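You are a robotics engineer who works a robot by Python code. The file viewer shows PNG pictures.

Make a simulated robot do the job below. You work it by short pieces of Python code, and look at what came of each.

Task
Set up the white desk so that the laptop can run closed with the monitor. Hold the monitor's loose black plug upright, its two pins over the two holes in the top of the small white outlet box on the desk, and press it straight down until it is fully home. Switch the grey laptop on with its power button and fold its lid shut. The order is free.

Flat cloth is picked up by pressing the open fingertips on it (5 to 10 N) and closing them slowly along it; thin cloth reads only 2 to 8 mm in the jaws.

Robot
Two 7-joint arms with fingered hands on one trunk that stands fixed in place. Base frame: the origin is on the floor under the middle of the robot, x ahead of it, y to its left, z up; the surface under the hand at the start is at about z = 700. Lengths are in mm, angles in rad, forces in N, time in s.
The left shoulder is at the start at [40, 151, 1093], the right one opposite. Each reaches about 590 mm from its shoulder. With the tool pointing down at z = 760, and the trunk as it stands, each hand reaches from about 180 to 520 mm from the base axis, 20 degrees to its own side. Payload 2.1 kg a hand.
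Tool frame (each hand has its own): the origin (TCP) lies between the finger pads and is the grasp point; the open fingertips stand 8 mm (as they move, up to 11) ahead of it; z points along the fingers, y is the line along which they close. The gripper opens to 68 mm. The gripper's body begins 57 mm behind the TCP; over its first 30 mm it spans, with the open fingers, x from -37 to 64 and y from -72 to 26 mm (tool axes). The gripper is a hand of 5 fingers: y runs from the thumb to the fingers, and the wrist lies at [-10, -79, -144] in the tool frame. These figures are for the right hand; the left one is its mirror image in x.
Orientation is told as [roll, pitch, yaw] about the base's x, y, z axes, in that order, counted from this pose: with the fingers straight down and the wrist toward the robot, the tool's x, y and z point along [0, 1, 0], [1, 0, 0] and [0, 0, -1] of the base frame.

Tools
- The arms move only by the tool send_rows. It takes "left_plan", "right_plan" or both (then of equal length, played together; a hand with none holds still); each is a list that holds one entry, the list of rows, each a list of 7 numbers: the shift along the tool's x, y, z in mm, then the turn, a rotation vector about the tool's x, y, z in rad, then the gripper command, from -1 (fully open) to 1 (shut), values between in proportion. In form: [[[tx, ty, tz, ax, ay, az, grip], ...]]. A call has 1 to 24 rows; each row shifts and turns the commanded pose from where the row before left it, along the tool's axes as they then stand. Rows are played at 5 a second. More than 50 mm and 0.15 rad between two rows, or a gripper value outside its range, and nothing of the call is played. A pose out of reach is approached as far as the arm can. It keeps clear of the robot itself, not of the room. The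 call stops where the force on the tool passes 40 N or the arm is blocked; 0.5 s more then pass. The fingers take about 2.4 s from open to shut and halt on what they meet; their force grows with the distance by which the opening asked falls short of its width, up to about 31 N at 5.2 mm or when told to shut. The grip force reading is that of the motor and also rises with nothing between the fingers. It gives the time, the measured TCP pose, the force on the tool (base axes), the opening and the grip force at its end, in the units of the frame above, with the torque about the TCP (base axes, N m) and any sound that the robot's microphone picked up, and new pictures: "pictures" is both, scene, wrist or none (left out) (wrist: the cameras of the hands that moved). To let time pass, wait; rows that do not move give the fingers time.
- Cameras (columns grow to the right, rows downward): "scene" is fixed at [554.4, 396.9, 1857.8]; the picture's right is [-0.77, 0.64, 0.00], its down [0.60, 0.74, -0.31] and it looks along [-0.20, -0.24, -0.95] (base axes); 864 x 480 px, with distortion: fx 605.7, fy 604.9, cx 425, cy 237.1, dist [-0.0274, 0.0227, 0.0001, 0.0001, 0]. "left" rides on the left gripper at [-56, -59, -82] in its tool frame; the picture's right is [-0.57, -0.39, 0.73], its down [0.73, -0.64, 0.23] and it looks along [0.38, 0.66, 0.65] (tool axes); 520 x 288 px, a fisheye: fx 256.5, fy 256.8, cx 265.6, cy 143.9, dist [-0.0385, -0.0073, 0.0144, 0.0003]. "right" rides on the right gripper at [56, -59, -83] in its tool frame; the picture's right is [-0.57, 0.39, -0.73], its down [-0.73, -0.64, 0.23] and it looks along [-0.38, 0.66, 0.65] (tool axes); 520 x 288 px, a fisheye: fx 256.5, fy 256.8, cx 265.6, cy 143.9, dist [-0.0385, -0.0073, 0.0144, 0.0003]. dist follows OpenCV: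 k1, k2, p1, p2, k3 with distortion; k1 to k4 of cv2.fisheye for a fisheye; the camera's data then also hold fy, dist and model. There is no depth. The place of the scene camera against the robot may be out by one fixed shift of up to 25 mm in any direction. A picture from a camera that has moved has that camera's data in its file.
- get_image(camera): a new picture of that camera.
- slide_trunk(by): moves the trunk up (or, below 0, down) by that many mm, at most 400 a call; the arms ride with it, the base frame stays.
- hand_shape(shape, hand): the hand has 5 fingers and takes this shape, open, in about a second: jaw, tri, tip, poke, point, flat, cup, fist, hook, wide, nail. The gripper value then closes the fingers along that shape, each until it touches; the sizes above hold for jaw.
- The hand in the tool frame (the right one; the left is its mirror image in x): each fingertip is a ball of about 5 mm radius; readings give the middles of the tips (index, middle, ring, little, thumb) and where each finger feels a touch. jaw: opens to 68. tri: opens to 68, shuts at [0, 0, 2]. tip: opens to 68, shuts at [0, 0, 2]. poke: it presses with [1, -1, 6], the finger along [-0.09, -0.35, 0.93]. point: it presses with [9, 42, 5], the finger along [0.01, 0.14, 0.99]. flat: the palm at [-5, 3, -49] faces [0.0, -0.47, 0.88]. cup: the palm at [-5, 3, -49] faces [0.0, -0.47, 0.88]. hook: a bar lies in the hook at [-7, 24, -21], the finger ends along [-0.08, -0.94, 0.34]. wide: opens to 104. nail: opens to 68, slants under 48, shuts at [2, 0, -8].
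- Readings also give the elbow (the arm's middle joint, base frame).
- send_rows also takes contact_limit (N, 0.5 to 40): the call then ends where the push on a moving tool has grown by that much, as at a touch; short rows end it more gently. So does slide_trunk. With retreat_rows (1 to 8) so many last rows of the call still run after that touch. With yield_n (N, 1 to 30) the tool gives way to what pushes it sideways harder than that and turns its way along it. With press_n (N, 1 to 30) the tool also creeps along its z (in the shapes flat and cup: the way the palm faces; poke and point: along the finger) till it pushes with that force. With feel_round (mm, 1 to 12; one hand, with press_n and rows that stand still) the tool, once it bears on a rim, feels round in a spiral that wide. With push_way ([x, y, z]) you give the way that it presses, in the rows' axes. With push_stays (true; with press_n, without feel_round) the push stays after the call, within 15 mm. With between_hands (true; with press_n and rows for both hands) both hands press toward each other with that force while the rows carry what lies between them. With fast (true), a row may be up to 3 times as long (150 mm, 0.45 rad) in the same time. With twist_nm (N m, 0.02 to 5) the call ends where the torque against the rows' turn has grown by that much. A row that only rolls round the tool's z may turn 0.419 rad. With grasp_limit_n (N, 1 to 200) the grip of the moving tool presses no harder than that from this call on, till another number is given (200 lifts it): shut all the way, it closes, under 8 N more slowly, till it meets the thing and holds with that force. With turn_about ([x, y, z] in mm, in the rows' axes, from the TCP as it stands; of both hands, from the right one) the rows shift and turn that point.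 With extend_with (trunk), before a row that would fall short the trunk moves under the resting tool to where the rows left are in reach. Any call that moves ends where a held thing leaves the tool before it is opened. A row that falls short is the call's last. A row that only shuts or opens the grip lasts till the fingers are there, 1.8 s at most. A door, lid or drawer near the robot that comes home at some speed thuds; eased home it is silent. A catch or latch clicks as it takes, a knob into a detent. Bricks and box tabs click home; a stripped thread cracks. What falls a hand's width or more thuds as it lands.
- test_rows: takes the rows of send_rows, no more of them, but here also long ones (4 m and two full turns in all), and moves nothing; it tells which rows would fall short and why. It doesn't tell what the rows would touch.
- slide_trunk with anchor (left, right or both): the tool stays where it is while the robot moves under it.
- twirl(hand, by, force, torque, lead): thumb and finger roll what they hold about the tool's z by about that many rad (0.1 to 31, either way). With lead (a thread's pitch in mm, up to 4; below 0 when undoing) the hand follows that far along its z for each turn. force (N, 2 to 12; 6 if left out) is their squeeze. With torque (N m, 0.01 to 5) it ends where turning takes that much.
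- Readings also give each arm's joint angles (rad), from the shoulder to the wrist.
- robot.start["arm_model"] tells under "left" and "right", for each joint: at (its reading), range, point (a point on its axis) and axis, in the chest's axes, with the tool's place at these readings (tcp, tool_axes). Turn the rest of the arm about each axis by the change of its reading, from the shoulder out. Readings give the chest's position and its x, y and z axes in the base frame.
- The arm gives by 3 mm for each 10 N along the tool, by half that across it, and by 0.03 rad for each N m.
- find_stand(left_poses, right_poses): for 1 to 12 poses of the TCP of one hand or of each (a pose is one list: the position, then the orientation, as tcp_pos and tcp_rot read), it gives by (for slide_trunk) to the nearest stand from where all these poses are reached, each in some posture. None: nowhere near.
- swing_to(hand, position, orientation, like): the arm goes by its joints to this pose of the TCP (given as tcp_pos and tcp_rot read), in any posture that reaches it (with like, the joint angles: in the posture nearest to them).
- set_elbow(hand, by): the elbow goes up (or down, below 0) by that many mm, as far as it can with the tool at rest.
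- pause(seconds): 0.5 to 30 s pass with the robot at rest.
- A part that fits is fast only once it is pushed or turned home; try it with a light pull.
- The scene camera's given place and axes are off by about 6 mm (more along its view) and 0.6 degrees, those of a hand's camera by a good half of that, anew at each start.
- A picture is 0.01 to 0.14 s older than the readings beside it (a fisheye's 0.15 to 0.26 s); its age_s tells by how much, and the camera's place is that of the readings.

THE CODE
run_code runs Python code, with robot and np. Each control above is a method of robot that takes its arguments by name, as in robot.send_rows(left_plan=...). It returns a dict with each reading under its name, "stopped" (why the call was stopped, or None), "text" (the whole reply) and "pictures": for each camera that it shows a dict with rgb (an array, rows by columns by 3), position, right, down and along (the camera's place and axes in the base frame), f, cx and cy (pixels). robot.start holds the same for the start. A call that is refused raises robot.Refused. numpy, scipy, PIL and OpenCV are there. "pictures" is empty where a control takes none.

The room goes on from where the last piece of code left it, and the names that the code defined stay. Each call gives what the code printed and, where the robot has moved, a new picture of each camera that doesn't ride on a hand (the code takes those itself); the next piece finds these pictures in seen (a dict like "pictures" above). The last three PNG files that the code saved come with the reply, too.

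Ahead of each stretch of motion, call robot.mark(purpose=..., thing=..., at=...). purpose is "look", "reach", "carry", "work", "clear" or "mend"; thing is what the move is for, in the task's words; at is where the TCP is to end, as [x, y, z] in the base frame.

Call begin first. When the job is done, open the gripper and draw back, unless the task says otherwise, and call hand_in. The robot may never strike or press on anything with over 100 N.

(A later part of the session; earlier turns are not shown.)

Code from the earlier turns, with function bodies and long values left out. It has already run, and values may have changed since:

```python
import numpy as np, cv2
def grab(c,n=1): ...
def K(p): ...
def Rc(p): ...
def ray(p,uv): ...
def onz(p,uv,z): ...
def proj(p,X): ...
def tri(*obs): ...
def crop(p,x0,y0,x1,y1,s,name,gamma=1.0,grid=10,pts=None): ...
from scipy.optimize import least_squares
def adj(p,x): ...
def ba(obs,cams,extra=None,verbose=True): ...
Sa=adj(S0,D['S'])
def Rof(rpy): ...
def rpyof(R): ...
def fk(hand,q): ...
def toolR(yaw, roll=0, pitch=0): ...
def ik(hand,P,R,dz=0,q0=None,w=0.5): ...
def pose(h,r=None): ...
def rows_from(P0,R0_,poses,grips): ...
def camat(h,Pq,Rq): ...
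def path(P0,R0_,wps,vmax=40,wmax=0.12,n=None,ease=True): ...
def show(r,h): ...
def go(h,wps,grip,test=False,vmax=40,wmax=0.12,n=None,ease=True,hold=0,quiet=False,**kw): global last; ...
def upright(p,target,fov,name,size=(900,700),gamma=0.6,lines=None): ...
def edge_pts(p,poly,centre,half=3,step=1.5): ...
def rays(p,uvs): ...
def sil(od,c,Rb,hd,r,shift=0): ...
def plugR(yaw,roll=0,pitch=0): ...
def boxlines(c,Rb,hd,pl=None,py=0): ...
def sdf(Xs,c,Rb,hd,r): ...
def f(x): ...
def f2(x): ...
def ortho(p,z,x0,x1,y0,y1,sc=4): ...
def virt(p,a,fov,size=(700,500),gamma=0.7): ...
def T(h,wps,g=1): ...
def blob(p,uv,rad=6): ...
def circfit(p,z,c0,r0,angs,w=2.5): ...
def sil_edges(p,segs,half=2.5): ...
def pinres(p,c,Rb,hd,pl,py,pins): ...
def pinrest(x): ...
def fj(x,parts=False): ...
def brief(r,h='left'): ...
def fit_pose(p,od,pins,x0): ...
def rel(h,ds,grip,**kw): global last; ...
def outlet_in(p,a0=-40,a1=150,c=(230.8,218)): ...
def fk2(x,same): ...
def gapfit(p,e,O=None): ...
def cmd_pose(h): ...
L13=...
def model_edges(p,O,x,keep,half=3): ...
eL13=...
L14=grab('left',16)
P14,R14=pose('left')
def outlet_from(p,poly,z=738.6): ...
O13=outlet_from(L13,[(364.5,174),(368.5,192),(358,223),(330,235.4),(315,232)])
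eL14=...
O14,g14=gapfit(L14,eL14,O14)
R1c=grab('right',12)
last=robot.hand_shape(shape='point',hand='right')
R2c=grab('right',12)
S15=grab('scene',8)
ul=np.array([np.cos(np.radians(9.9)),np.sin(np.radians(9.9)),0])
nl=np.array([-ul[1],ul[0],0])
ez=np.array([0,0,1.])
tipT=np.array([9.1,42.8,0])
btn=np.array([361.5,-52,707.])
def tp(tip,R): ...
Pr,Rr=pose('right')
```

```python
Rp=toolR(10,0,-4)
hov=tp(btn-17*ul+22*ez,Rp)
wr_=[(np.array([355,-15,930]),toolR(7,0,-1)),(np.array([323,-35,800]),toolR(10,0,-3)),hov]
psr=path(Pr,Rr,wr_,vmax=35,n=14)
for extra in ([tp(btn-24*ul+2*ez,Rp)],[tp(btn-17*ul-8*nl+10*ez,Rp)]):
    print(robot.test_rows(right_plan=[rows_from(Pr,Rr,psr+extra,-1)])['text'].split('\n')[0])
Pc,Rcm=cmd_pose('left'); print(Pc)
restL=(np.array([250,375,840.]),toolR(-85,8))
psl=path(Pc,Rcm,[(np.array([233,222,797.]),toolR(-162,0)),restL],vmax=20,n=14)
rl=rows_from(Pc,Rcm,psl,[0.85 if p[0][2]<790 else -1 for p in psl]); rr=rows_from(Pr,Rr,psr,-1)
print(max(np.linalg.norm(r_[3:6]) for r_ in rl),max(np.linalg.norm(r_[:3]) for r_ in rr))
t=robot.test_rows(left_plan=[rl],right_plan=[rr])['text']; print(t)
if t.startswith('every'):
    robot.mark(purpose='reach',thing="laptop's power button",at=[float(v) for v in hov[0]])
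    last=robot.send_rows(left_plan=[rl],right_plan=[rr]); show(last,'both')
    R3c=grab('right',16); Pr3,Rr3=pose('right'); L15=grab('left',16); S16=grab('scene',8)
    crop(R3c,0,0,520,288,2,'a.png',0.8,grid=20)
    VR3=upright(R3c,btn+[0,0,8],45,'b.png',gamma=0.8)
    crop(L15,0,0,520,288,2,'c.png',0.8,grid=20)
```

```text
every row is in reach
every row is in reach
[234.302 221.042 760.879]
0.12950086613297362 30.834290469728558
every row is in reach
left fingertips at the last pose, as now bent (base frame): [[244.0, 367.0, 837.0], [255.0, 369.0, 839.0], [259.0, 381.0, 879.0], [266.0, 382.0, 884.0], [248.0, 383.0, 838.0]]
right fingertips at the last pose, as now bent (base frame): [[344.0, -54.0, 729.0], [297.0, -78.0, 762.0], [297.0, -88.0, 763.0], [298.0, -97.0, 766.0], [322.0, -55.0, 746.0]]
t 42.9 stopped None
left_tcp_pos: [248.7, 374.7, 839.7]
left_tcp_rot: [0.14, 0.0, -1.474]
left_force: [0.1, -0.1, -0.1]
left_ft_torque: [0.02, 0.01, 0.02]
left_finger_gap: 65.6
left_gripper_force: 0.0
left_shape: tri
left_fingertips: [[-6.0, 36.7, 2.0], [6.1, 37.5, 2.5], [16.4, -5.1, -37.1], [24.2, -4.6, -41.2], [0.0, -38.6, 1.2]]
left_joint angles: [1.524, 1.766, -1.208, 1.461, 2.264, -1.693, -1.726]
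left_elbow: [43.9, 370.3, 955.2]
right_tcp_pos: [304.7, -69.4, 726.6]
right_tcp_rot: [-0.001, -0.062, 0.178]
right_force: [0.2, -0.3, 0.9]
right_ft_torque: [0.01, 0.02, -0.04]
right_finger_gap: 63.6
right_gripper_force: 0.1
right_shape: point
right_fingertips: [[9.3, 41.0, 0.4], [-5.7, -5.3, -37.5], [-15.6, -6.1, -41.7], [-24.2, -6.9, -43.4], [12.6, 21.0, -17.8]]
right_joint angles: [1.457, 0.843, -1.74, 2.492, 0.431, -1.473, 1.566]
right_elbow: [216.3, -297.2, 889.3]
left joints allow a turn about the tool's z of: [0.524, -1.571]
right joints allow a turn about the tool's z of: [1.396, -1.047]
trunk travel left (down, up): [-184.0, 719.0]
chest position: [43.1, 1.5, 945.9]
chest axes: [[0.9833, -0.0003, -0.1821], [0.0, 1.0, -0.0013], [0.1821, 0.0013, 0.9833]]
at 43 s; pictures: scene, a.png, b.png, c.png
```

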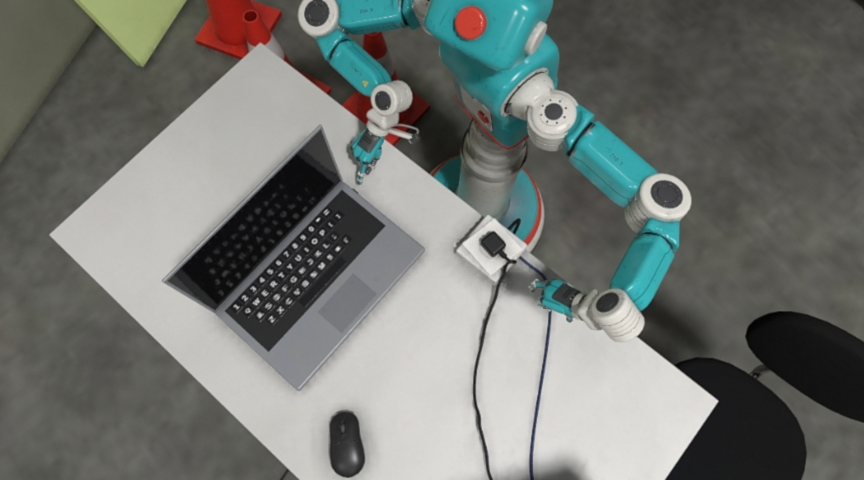

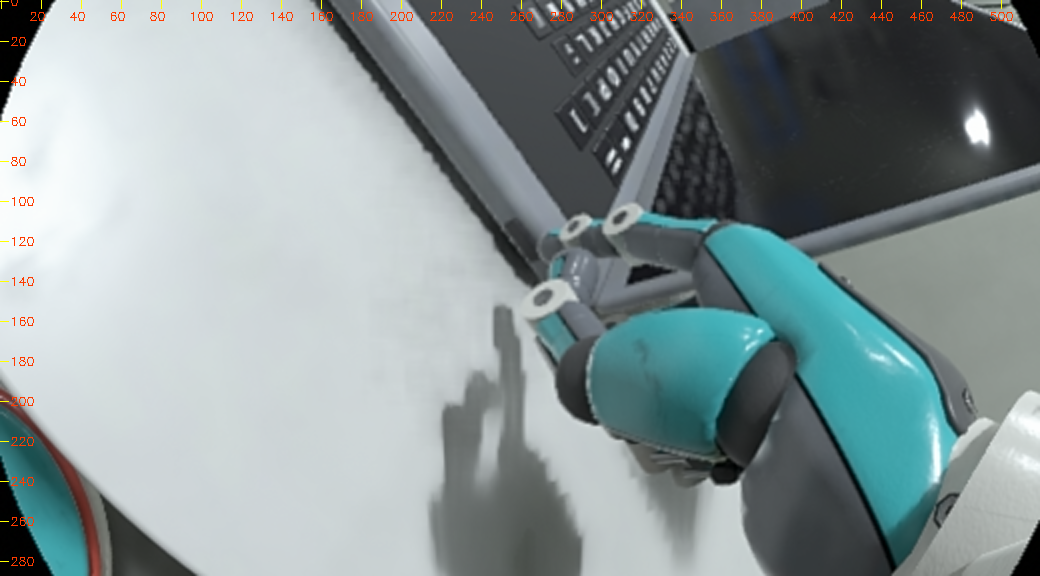

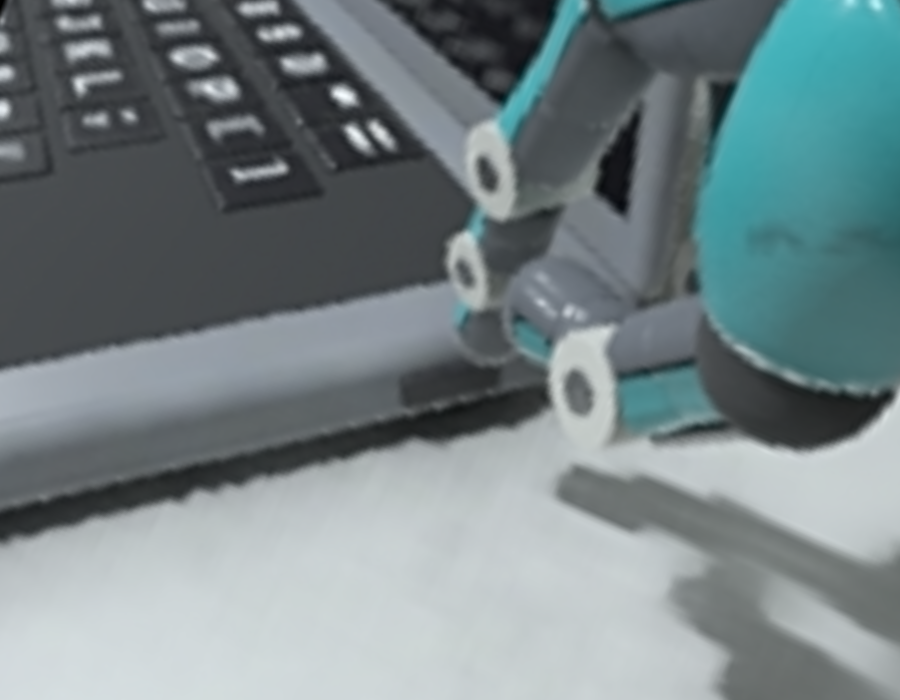

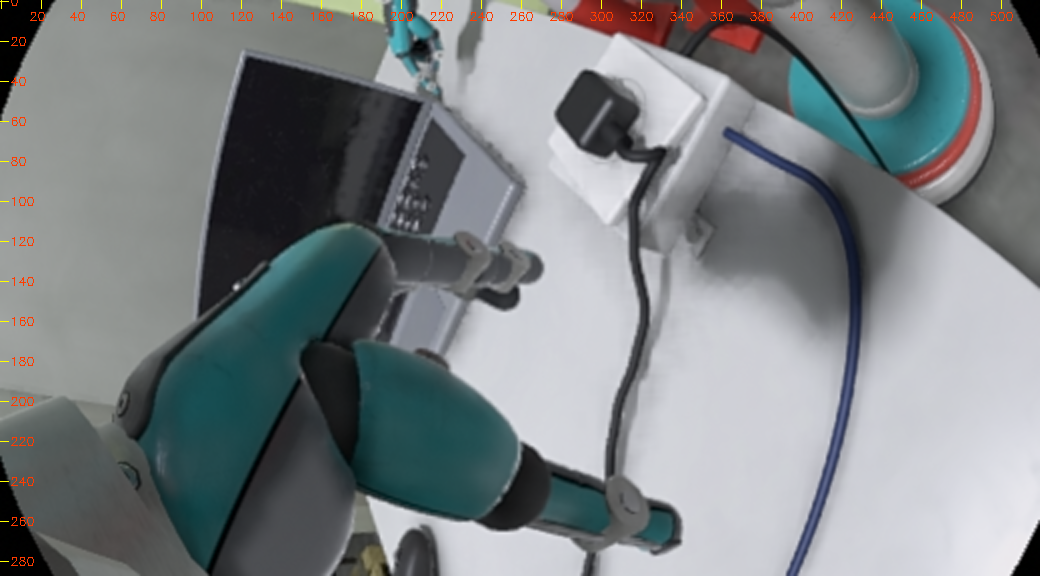

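```python
tipsR=Pr3+np.array(last['right_fingertips'])@Rr3.T
crop(R3c,225,85,315,165,11,'a.png',0.7,grid=5,pts=proj(R3c,tipsR[[0,4]]))
crop(R3c,220,0,350,110,8,'b.png',0.8)
crop(S16,300,155,400,260,9,'c.png',0.8,pts=proj(Sa,tipsR[[0,4]]))
print(tipsR[0],R3c['position'],Rr3.T@(R3c['position']-Pr3))
```

```text
[343.353 -52.997 728.732] [231.9 -25.8 805.3] [ 55.719 -58.931 -82.566]
at 43 s; pictures: a.png, b.png, c.png
```

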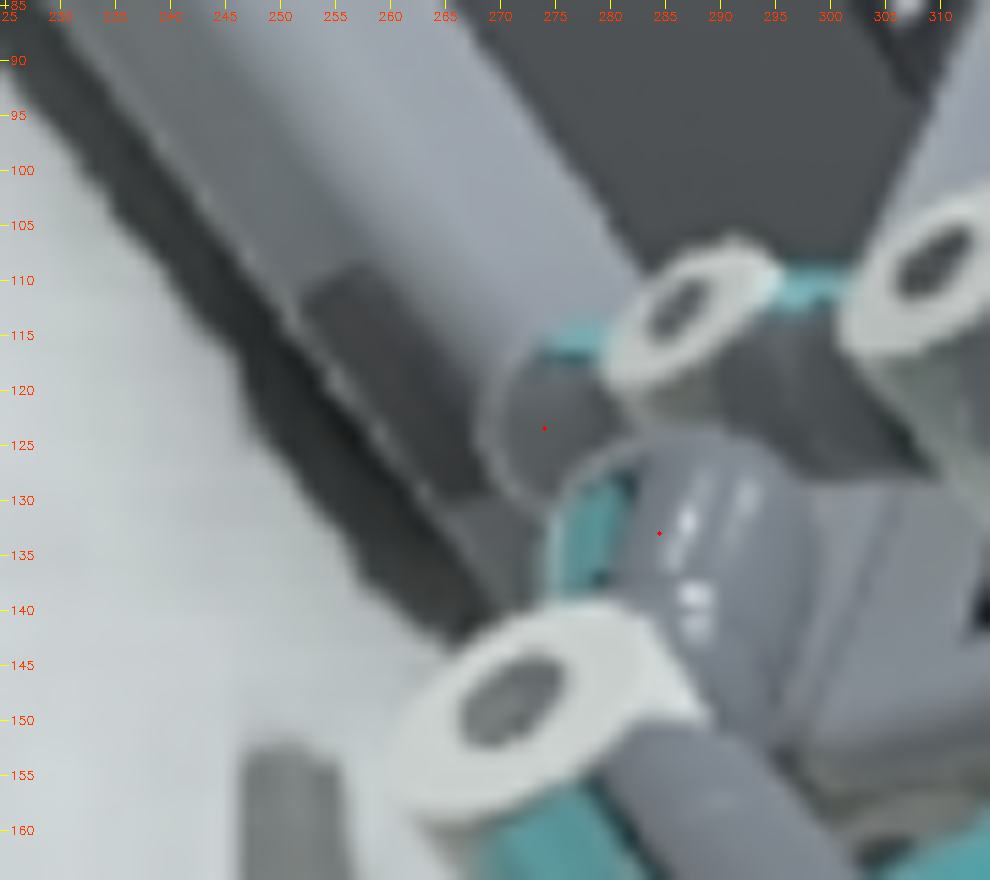

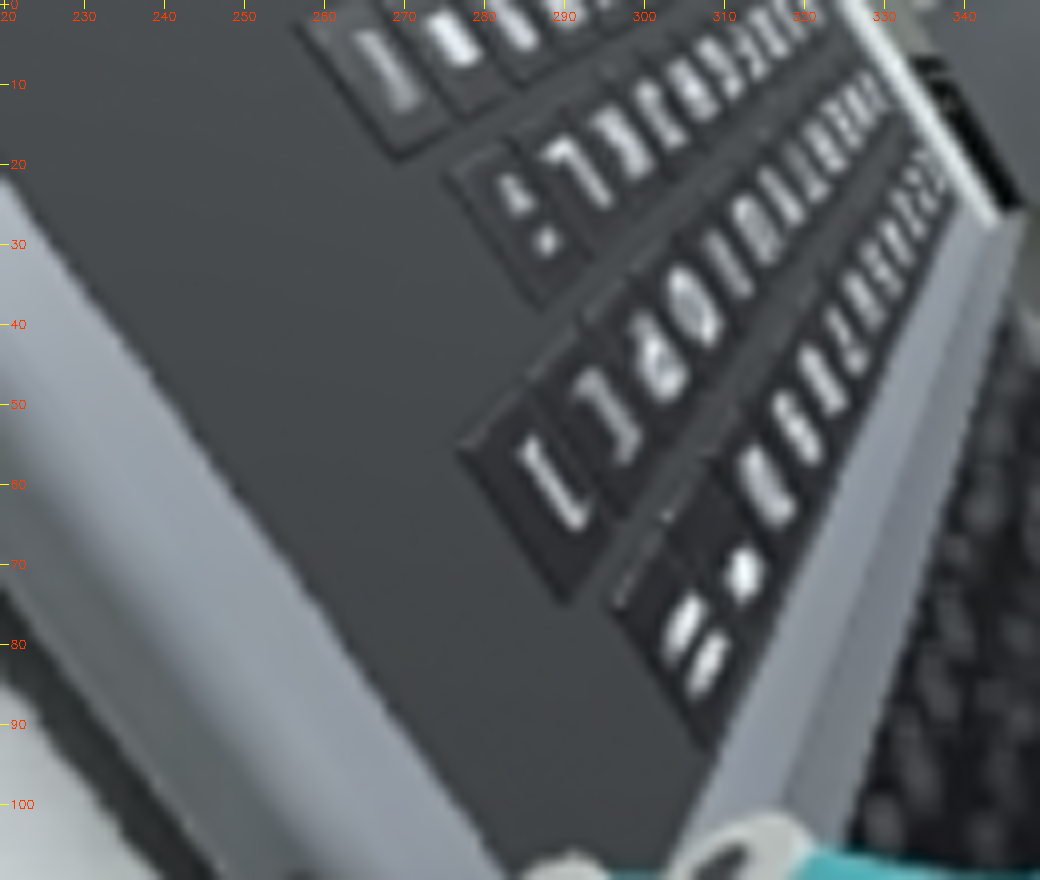

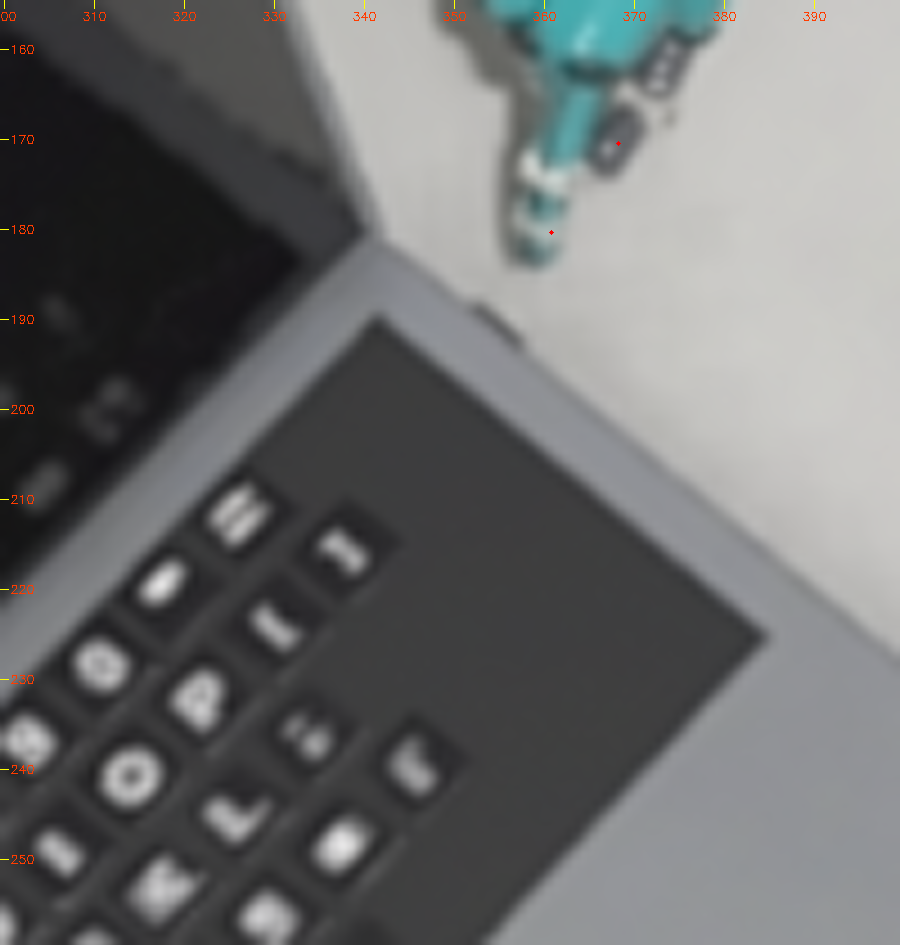

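```python
crop(R2c,35,130,145,245,9,'a.png',0.8)
crop(L15,180,15,280,115,9,'b.png',0.8,pts=proj(L15,tipsR[[0,4]]))
upright(L15,[230,219,745],28,'c.png',gamma=0.7)
```

```text
at 43 s; pictures: a.png, b.png, c.png
```

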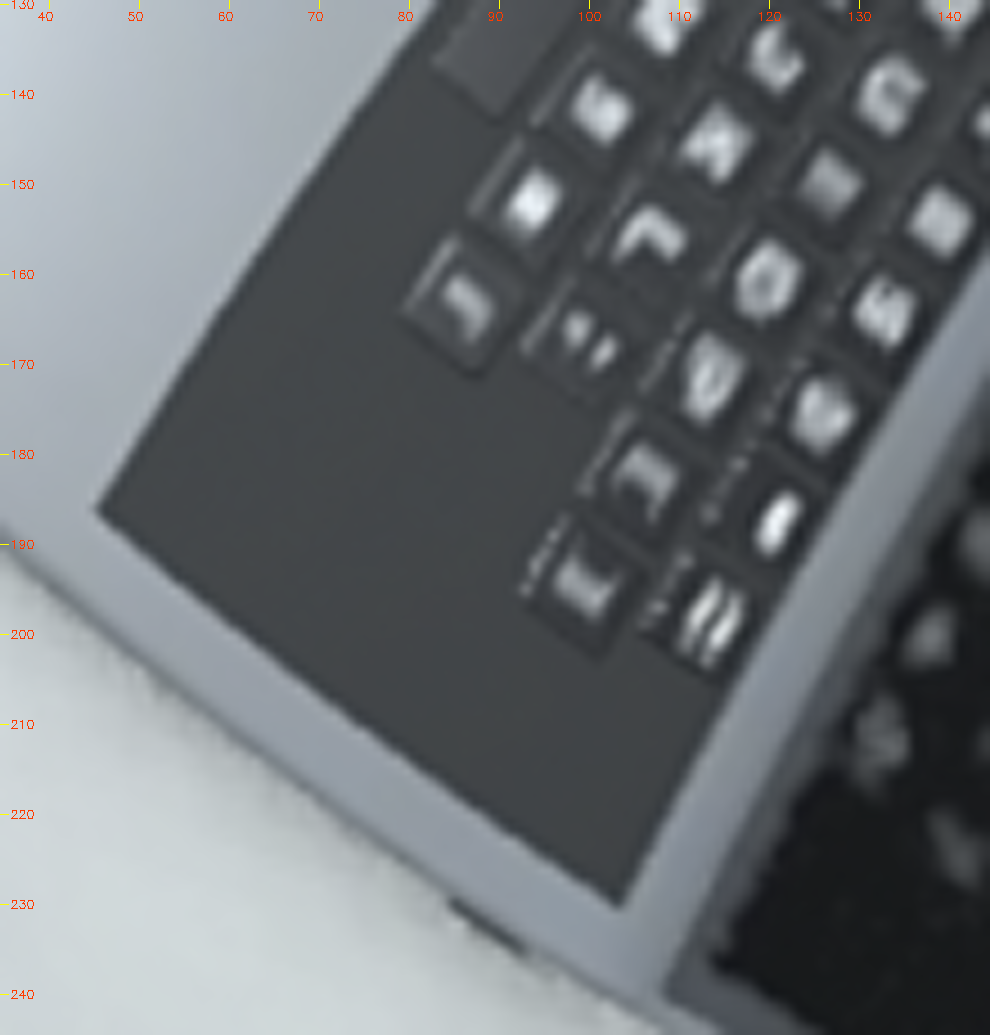

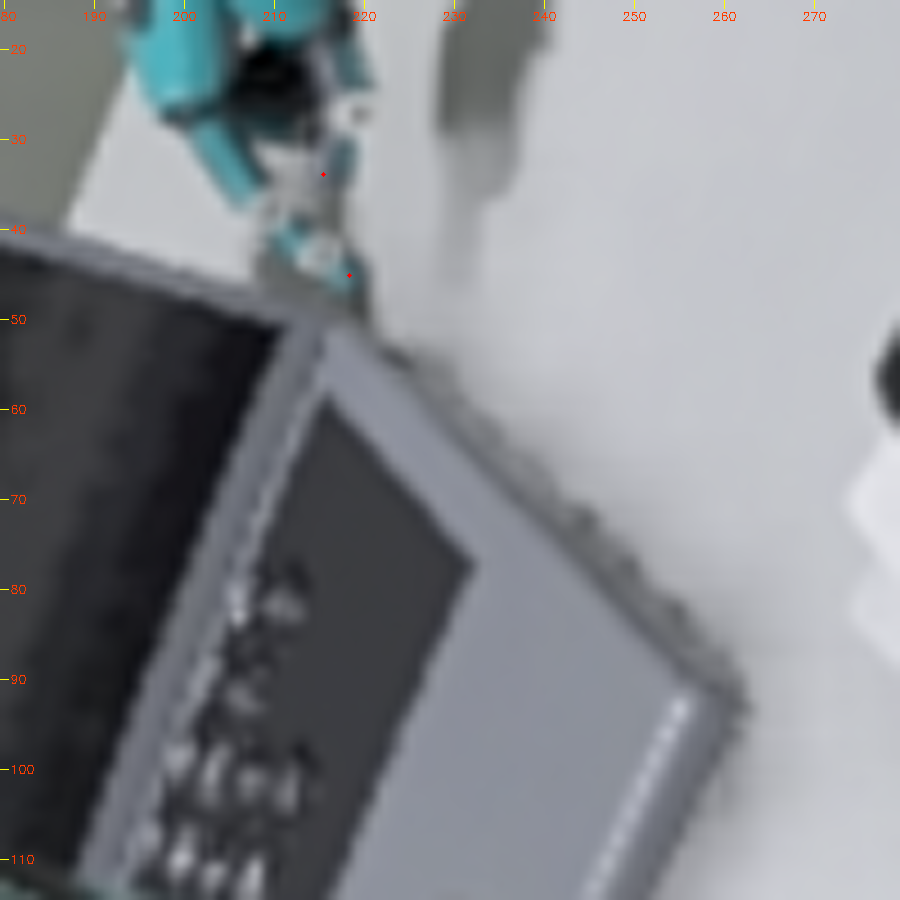

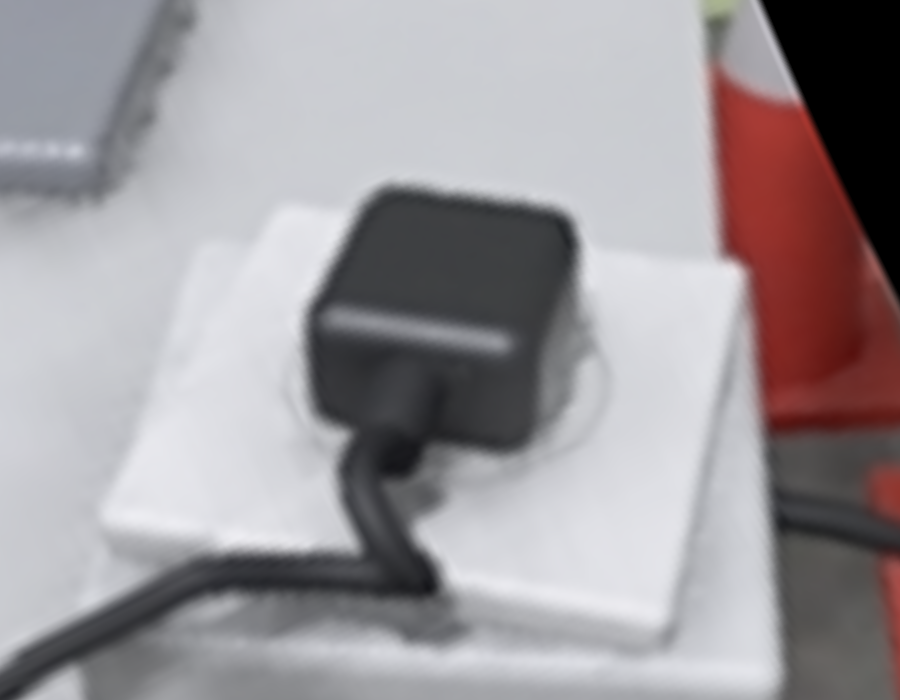

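```python
ks={'=':((306.3,79.8),(113.8,198.7),(326,211.6)),'-':((312.5,71),(121,187.6),(317.5,219.3)),']':((288.7,60),(99.4,194.6),(337.7,215.8)),'.':((276,4.3),(93.8,152),(337.4,248.4)),'O':((306,37.5),(120,160.8),(314,240.8)),'btn':((260,120),(88.6,232.6),(355,190.6)),'btn_a':((254.5,110.3),(84.6,229.8),(357.8,193)),'btn_b':((266.5,130),(93,235.2),(352,188.2))}
for k,(a,b,c) in ks.items(): print(k,*tri((R3c,a),(R2c,b)),*tri((R3c,a),(Sa,c)))
print('btn L15',*tri((R3c,(260,120)),(L15,(223.5,54))))
print('tip',*tri((R3c,(276.5,123)),(L15,(217.5,45.5))),*tri((R3c,(276.5,123)),(Sa,(359,181.7))),tipsR[0])
print('kb_hn',*tri((R2c,(103.5,230.7)),(L15,(215.7,58.8)),(Sa,(341.3,189.2))),'kb_fn',*tri((R2c,(45.2,186)),(L15,(232.8,77)),(Sa,(384.9,225.3))))
print('lid_n',*tri((R2c,(165.5,274.5)),(L15,(121.5,25.5)),(Sa,(320.2,124.8))),'lid_f',*tri((R2c,(276.5,44.5)),(Sa,(162.5,280))))
print('hinge in',*tri((R2c,(108,240.3)),(Sa,(340.2,180.3)),(VR3,(640,293))))
# side profile in the plane of the laptop's side
Bc=tri((R3c,(260,120)),(R2c,(88.6,232.6)))[0]
def onplane(p,uv,X0,n):
    o,d=ray(p,uv); return o+d*((X0-o)@n)/(d@n)
for nm,uv in [('btn low',(258.5,121.7)),('btn top',(264,117.5)),('body low',(246,108)),('shade line',(253,104)),('shadow edge',(241,111))]:
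    print(nm,onplane(R3c,uv,Bc,ul),onplane(R3c,uv,Bc+1.5*ul,ul))
# desk height from fingertip shadow
print('shadow tip',*tri((R3c,(250.7,152)),(Sa,(357,184))))
```

```text
= [433.858 -50.485 718.379] [0.5, 0.5] [436.078 -49.403 717.017] [0.9, 0.9]
- [456.844 -48.053 718.453] [0.4, 0.4] [458.91  -46.975 717.254] [0.9, 0.9]
] [420.641 -28.089 718.975] [0.3, 0.3] [423.579 -27.096 717.278] [0.8, 0.8]
. [463.202  25.644 718.265] [0.2, 0.2] [465.105  26.993 717.251] [0.7, 0.7]
O [488.494 -16.528 718.38 ] [0.6, 0.6] [491.01  -15.034 717.151] [0.8, 0.8]
btn [361.019 -52.773 708.587] [1.1, 1.1] [362.264 -51.649 707.439] [0.3, 0.3]
btn_a [359.705 -45.074 709.697] [0.7, 0.7] [361.259 -43.933 708.16 ] [0.7, 0.7]
btn_b [363.018 -61.11  707.523] [1.2, 1.2] [363.643 -59.868 706.901] [0.2, 0.2]
btn L15 [358.451 -51.196 709.832] [0.5, 0.5]
tip [344.749 -53.602 729.559] [0.2, 0.2] [347.602 -53.952 727.239] [0.4, 0.4] [343.353 -52.997 728.732]
kb_hn [381.903 -70.313 712.401] [0.9, 0.4, 1.0] kb_fn [361.235  46.694 712.751] [0.9, 2.8, 2.0]
lid_n [371.647 -94.088 935.465] [1.2, 0.4, 1.5] lid_f [723.5   -32.08  936.726] [0.8, 0.8]
hinge in [373.219 -85.844 713.921] [0.5, 0.5, 0.2]
btn low [360.941 -52.326 706.853] [362.521 -52.651 705.648]
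btn top [360.749 -51.222 712.412] [362.326 -51.533 711.276]
body low [358.889 -40.568 705.402] [360.443 -40.749 704.179]
shade line [358.839 -40.281 711.75 ] [360.393 -40.458 710.605]
shadow edge [358.939 -40.854 700.598] [360.494 -41.038 699.316]
shadow tip [348.547 -64.916 698.332] [0.9, 0.9]
at 43 s; pictures: none, as the robot has not moved
```

```python
btn=np.array([361.,-52.,709.]); tipnow=np.array([344,-53.3,729.])
d=btn-10*ul-tipnow; print(d)
robot.mark(purpose='reach',thing="laptop's power button",at=[float(v) for v in Pr3+d])
r=rel('right',[d*[.1,.1,.25],d*[.25,.25,.4],d*[.35,.35,.25],d*[.3,.3,.1]],-1,contact_limit=4)
R4c=grab('right',16); Pr4,Rr4=pose('right'); L16=grab('left',16); S17=grab('scene',8)
tipsR=Pr4+np.array(last['right_fingertips'])@Rr4.T; print(tipsR[0])
crop(R4c,240,80,330,160,11,'a.png',0.7,grid=5,pts=proj(R4c,[tipsR[0],btn]))
crop(L16,200,30,250,80,16,'b.png',0.8,pts=proj(L16,[tipsR[0],btn]))
crop(S17,335,165,385,215,16,'c.png',0.8)
```

```text
[  7.149  -0.419 -20.   ]
t 45.0 None 
  tcp_pos: [310.3, -70.1, 706.6] 
  tcp_rot: [-0.006, -0.072, 0.179] 
  force: [0.5, 0.7, -0.5] 
  mean force: None 
  ft_torque: [0.02, 0.02, 0.03] 
  gripper_force: 0.1 
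  fingertips: [[9.3, 41.0, 0.4], [-5.7, -5.3, -37.5], [-15.6, -6.1, -41.7], [-24.2, -6.9, -43.4], [12.6, 21.0, -17.8]] 
  touch: None
["right joints allow a turn about the tool's z of: [1.396, -1.047]"]
[348.917 -53.664 709.095]
at 45 s; pictures: scene, a.png, b.png, c.png
```

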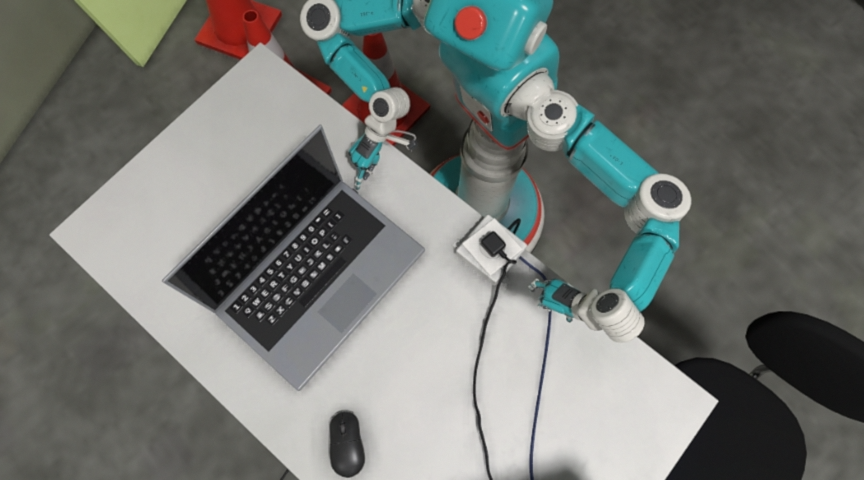

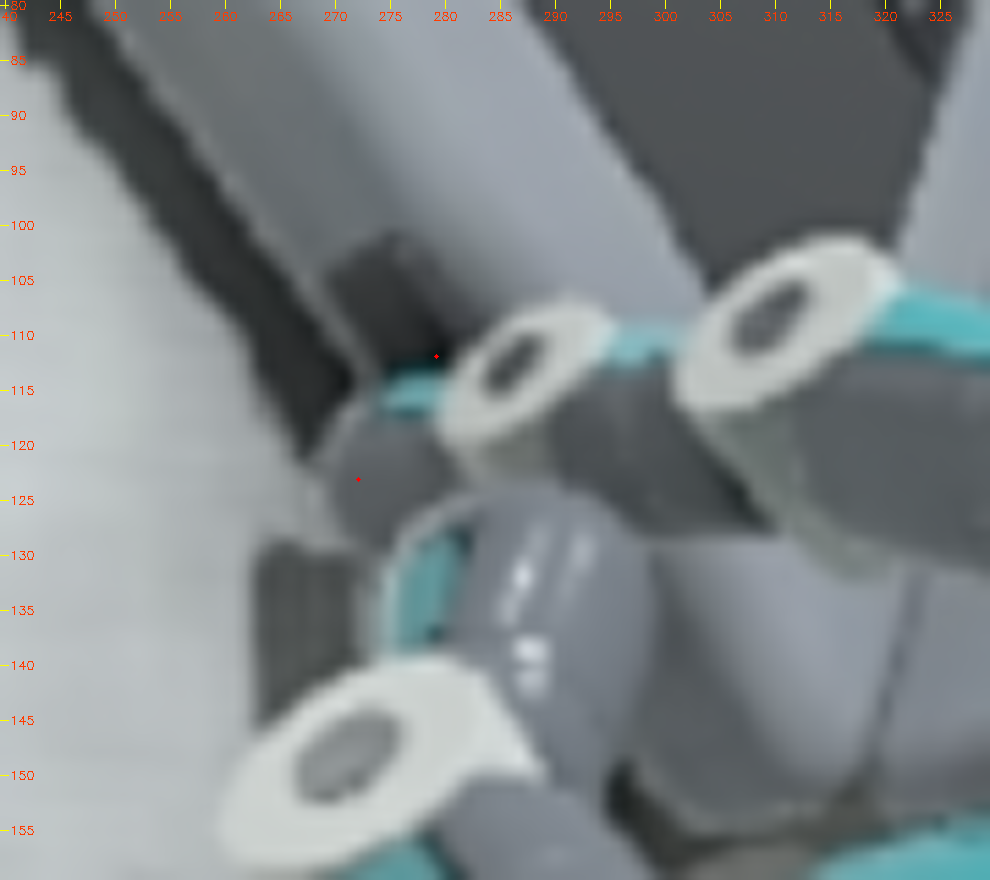

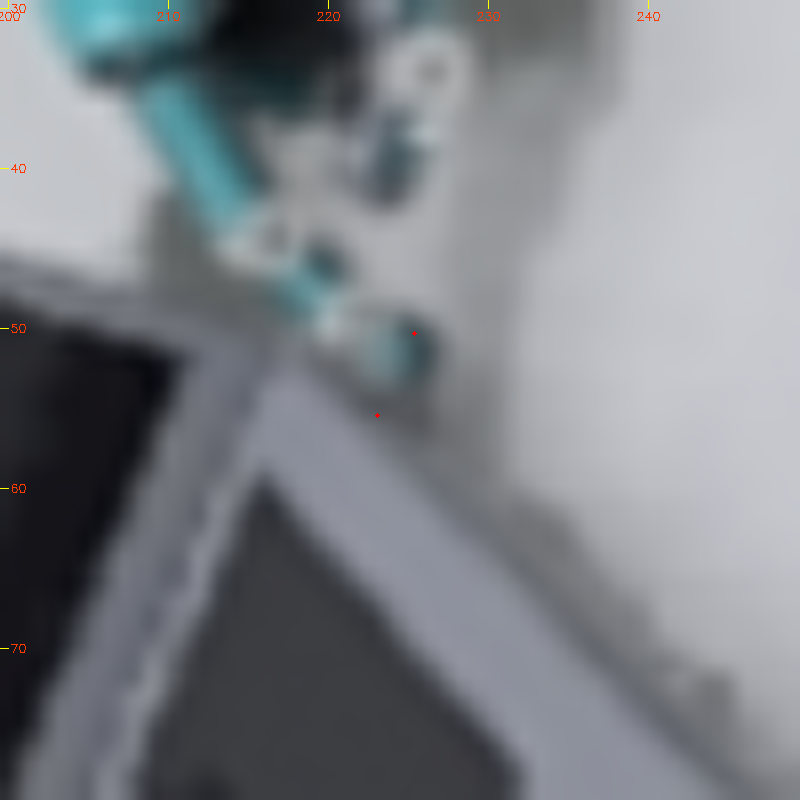

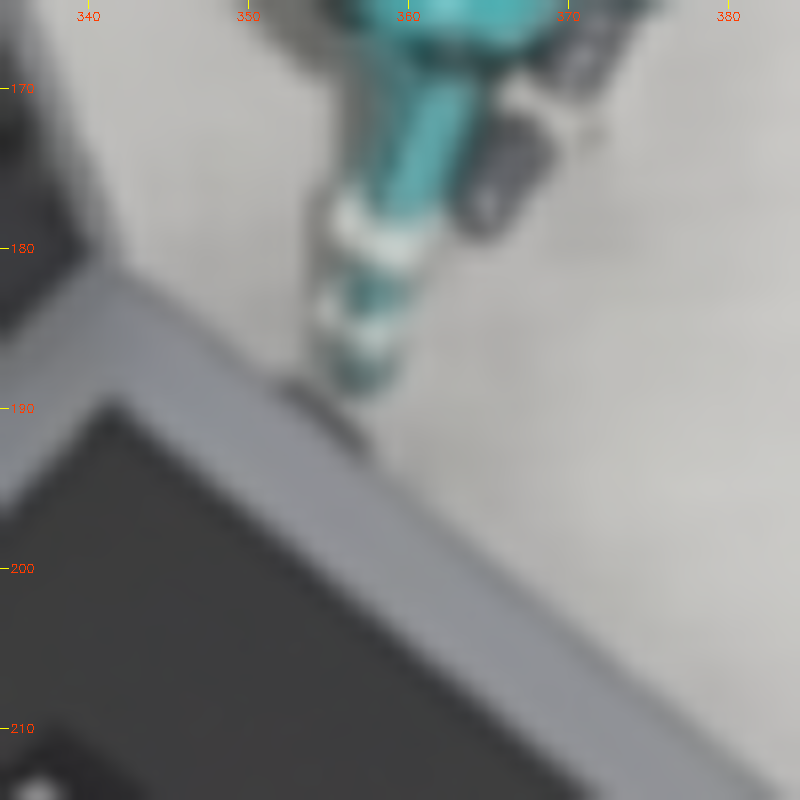

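```python
o,dv=ray(R4c,(276.5,123)); tipv=o+dv*np.linalg.norm(np.array([9.3,41.5,0.3])-[56,-59,-83])
bv=onplane(R4c,(277.8,112),tipv+9.5*ul,ul); e=bv-tipv; print(tipv,bv,e@ul,e@nl,e[2])
dzc=float(np.clip(e[2],-2,2))*0.8; dn=float(np.clip(e@nl,-2,2))
robot.mark(purpose='work',thing="laptop's power button",at=[float(v) for v in Pr4+6*ul+dzc*ez])
ds=[1.0*ul+dzc/2*ez+dn/2*nl]*2+[0.7*ul]*12+[0.6*ul,0*ul,0*ul,0*ul,-3*ul,-4*ul]
r=rel('right',ds,-1,contact_limit=4,retreat_rows=6)
R5c=grab('right',8); L17=grab('left',8)
crop(R5c,0,0,520,288,2,'a.png',0.8,grid=20)
```

```text
[350.083 -54.835 710.823] [359.122 -51.368 709.346] 9.500000000000007 1.8611443357022224 -1.4771826555900134
t 49.9 None 
  tcp_pos: [312.4, -69.3, 704.4] 
  tcp_rot: [-0.005, -0.069, 0.179] 
  force: [-1.7, -0.4, -0.9] 
  mean force: None 
  ft_torque: [-0.04, 0.04, -0.01] 
  gripper_force: 0.0 
  fingertips: [[9.0, 44.9, -1.7], [-5.7, -5.3, -37.5], [-15.6, -6.1, -41.7], [-24.2, -6.9, -43.4], [12.6, 21.0, -17.8]] 
  touch: [[6.9, 49.4, 1.0], None, None, None, None]
["right joints allow a turn about the tool's z of: [1.396, -1.047]", 'a touch in row 15; it went on from row 16', 'heard: click']
at 50 s; pictures: scene, a.png
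```

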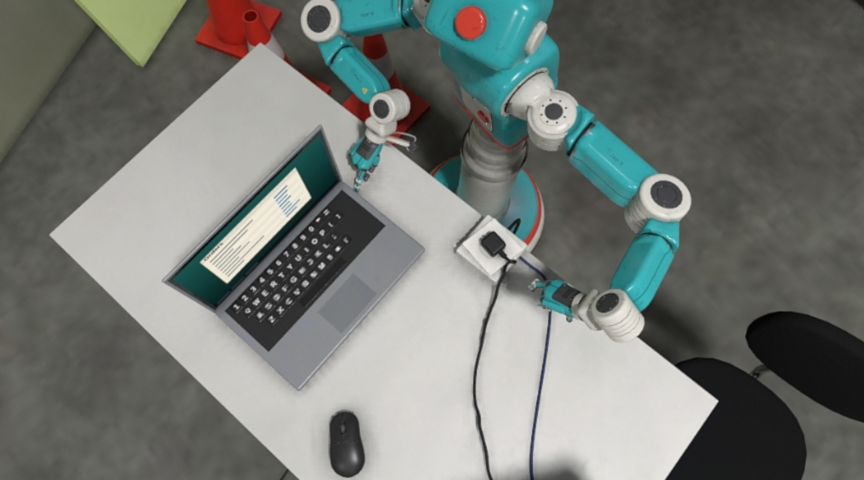

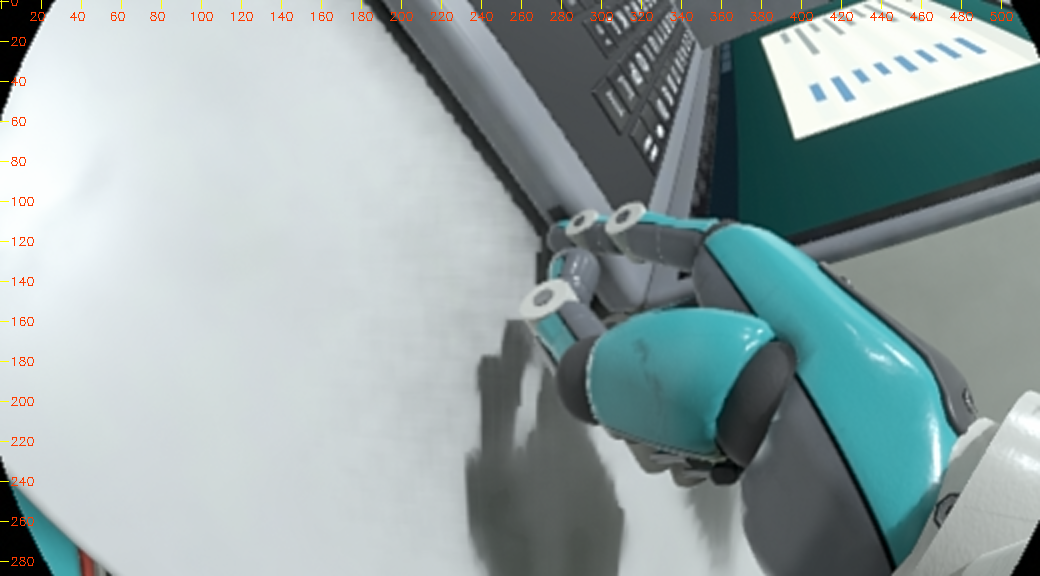

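```python
uN=ul@np.array([371.6,-94.1,0]); aU=100; rho=200; offs=11.5
H=(uN+aU)*ul-150*nl+717*ez
def lidtip(phi,extra=0):
    a=np.radians(phi); return H+rho*(np.cos(a)*nl+np.sin(a)*ez)+(offs+extra)*(-np.sin(a)*nl+np.cos(a)*ez)
tipT=np.array([9.2,42.,0])
Rl=toolR(50,0,0)
Pc,Rcm=cmd_pose('right'); print(Pc,lidtip(91.3),lidtip(0))
t0=lidtip(91.3,9)
w=[(Pc-8*ul+4*ez,Rcm),(np.array([308,-58,740]),toolR(10,0,-3)),(np.array([330,-35,810]),toolR(16,0,-2)),(np.array([385,-35,930]),toolR(32,0,0)),tp(t0+35*nl+52*ez-15*ul,toolR(44)),tp(t0-2*nl+34*ez,Rl),tp(t0,Rl)]
ps=[(Pc-5*ul+1*ez,Rcm)]+path(Pc-5*ul+1*ez,Rcm,w,vmax=26)
rows=rows_from(Pc,Rcm,ps,-1); print(len(rows))
# clearance of hand points from the lid slab
hp=np.array([[9,42,0],[12,21,-18],[-7,20,-16],[-18,20,-18],[-32,18,-25],[-38,25,-55],[-38,-30,-85],[8,36,-55],[56,-59,-83],[-10,-79,-144]])
for Pq,Rq in ps:
    W=Pq+hp@Rq.T; du=np.maximum(uN-2-W@ul,0); dn_=np.maximum(np.abs(W@nl+155)-5,0); dz_=np.maximum(W[:,2]-939,0)
    dd=np.sqrt(du**2+dn_**2+dz_**2); print(Pq.round(),dd.min().round(),dd.argmin())
arc=[tp(lidtip(a),Rl) for a in (80,60,40,20,-2)]
t=robot.test_rows(right_plan=[rows_from(Pc,Rcm,(ps+arc)[:24],-1)])['text']; print(t)
```

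```text
[311.958 -69.378 704.768] [471.735 -86.213 916.688] [434.593 126.604 728.5  ]
19
[307. -70. 706.] 36.0 5
[304. -70. 712.] 39.0 5
[306. -63. 729.] 35.0 5
[311. -53. 753.] 29.0 5
[318. -43. 777.] 24.0 5
[326. -36. 800.] 24.0 5
[335. -35. 824.] 23.0 5
[345. -35. 850.] 23.0 5
[356. -35. 876.] 23.0 5
[367. -35. 900.] 27.0 4
[379. -35. 921.] 28.0 4
[391. -37. 937.] 33.0 4
[403. -54. 953.] 38.0 3
[417. -79. 964.] 39.0 0
[ 430. -101.  968.] 30.0 0
[ 447. -126.  961.] 23.0 0
[ 454. -135.  946.] 18.0 0
[ 454. -134.  927.] 16.0 0
[ 453. -133.  916.] 15.0 0
every row is in reach
right fingertips at the last pose, as now bent (base frame): [[437.0, 129.0, 724.0], [416.0, 81.0, 760.0], [423.0, 74.0, 763.0], [429.0, 67.0, 766.0], [419.0, 112.0, 740.0]]
at 50 s; pictures: scene
```

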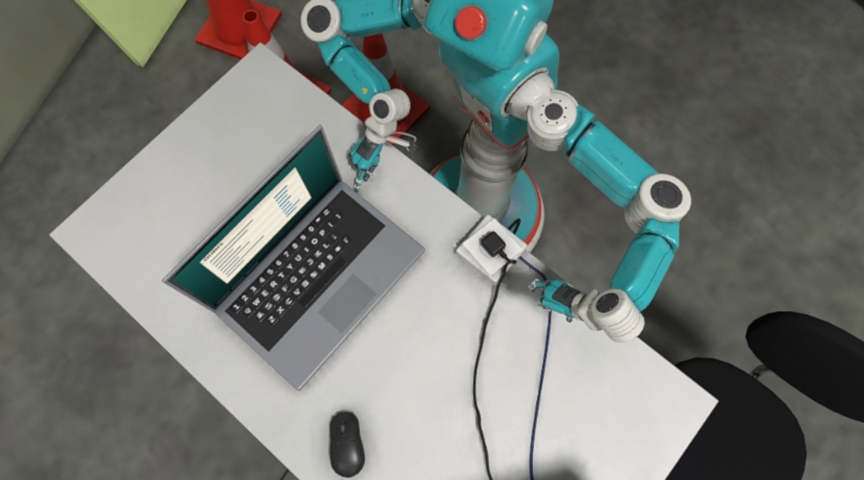

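```python
robot.mark(purpose='reach',thing="laptop's lid",at=[float(v) for v in ps[-1][0]])
last=robot.send_rows(right_plan=[rows]); show(last,'right')
R6c=grab('right',8); Pr6,Rr6=pose('right'); S18=grab('scene',8)
tipsR=Pr6+np.array(last['right_fingertips'])@Rr6.T; print(tipsR[0],tipsR[0]@nl)
crop(R6c,0,0,520,288,2,'a.png',0.8,grid=20,pts=proj(R6c,[tipsR[0],[371.6,-94.1,936],[723.5,-32.1,937]]))
crop(S18,220,80,360,220,6,'b.png',0.8)
```

```text
t 54.2 stopped None
right_tcp_pos: [453.8, -132.8, 916.0]
right_tcp_rot: [-0.002, 0.004, 0.867]
right_force: [0.8, 0.4, -0.3]
right_ft_torque: [-0.02, 0.01, -0.03]
right_finger_gap: 0.0
right_gripper_force: 0.1
right_shape: point
right_fingertips: [[9.1, 40.9, 0.4], [-5.7, -5.3, -37.5], [-15.6, -6.1, -41.7], [-24.2, -6.9, -43.4], [12.6, 21.0, -17.8]]
right_joint angles: [1.845, 0.703, -1.148, 1.264, 1.674, -1.431, -0.278]
right_elbow: [240.3, -273.3, 968.8]
right joints allow a turn about the tool's z of: [2.443, -0.524]
trunk travel left (down, up): [-185.0, 719.0]
chest position: [43.6, 0.2, 945.8]
chest axes: [[0.9832, -0.0002, -0.1825], [0.0, 1.0, -0.0012], [0.1825, 0.0011, 0.9832]]
[473.329 -95.732 915.418] -175.68496107761186
at 54 s; pictures: scene, a.png, b.png
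```

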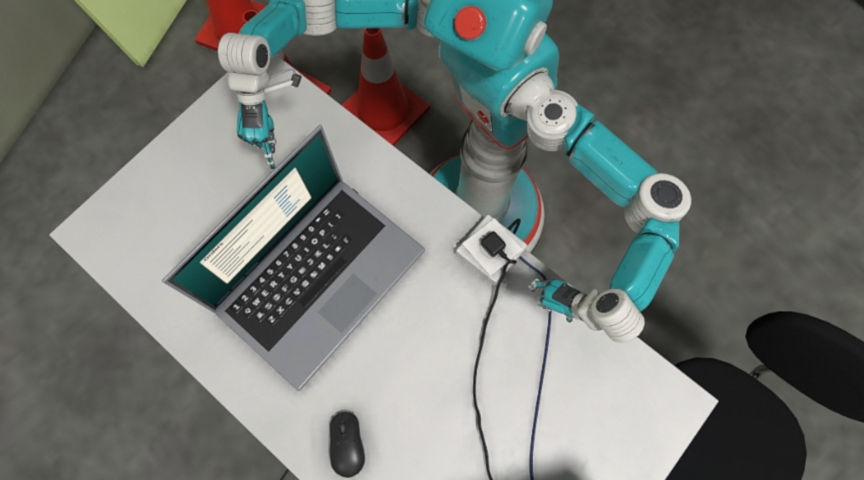

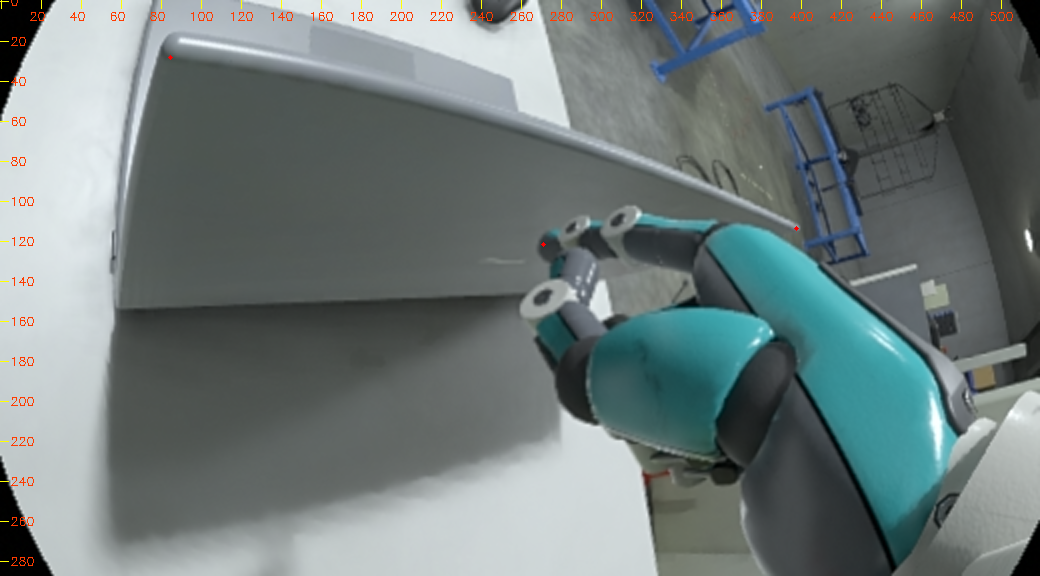

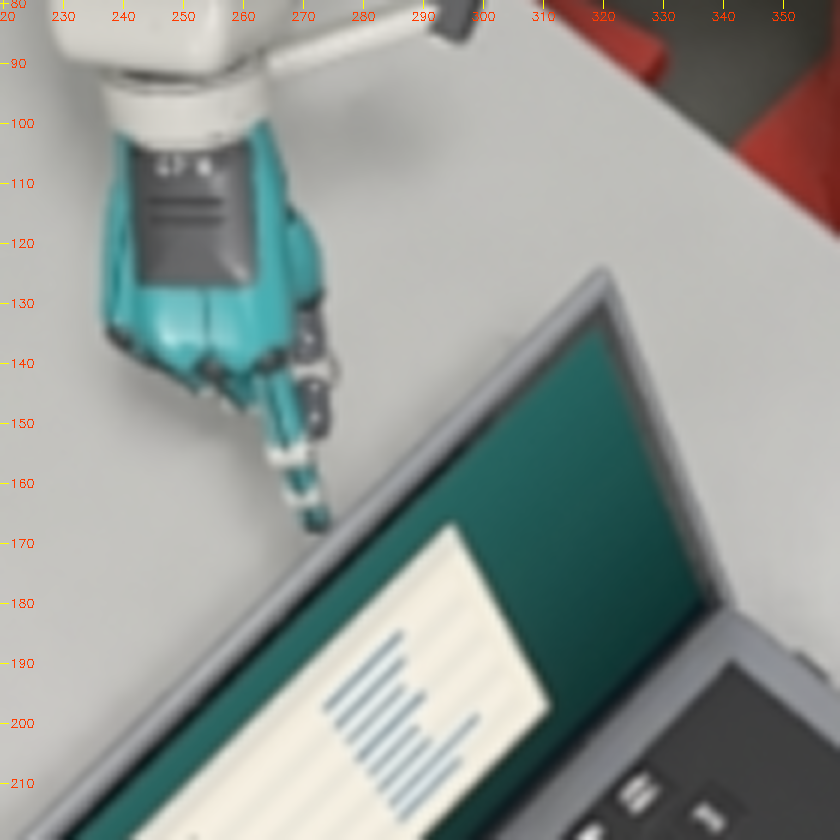

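```python
robot.mark(purpose='work',thing="laptop's lid",at=[float(v) for v in tp(lidtip(0),Rl)[0]])
def arc_ds(start,phis):
    pts=[start]+[lidtip(a) for a in phis]; return list(np.diff(np.array(pts),axis=0))
r=rel('right',arc_ds(t0,[92.5,91,89,86.5,83.5,80.5,78]),-1)
S19=grab('scene',8); crop(S19,150,115,440,400,3,'a.png',0.8,grid=20,pts=[(341.3,189.2),(384.9,225.3),(224.4,310.2),(268,351.2),(424.6,249),(298,389.6)])
```

```text
t 56.0 None 
  tcp_pos: [443.8, -79.5, 915.8] 
  tcp_rot: [-0.001, 0.005, 0.863] 
  force: [0.0, -2.1, -0.2] 
  mean force: None 
  ft_torque: [-0.02, -0.01, -0.06] 
  gripper_force: 0.2 
  fingertips: [[8.8, 40.2, -0.6], [-5.7, -5.3, -37.5], [-15.6, -6.1, -41.7], [-24.2, -6.9, -43.4], [12.6, 21.0, -17.8]] 
  touch: [[11.9, 42.8, 4.4], None, None, None, None]
["right joints allow a turn about the tool's z of: [2.443, -0.698]"]
at 56 s; pictures: scene, a.png
```

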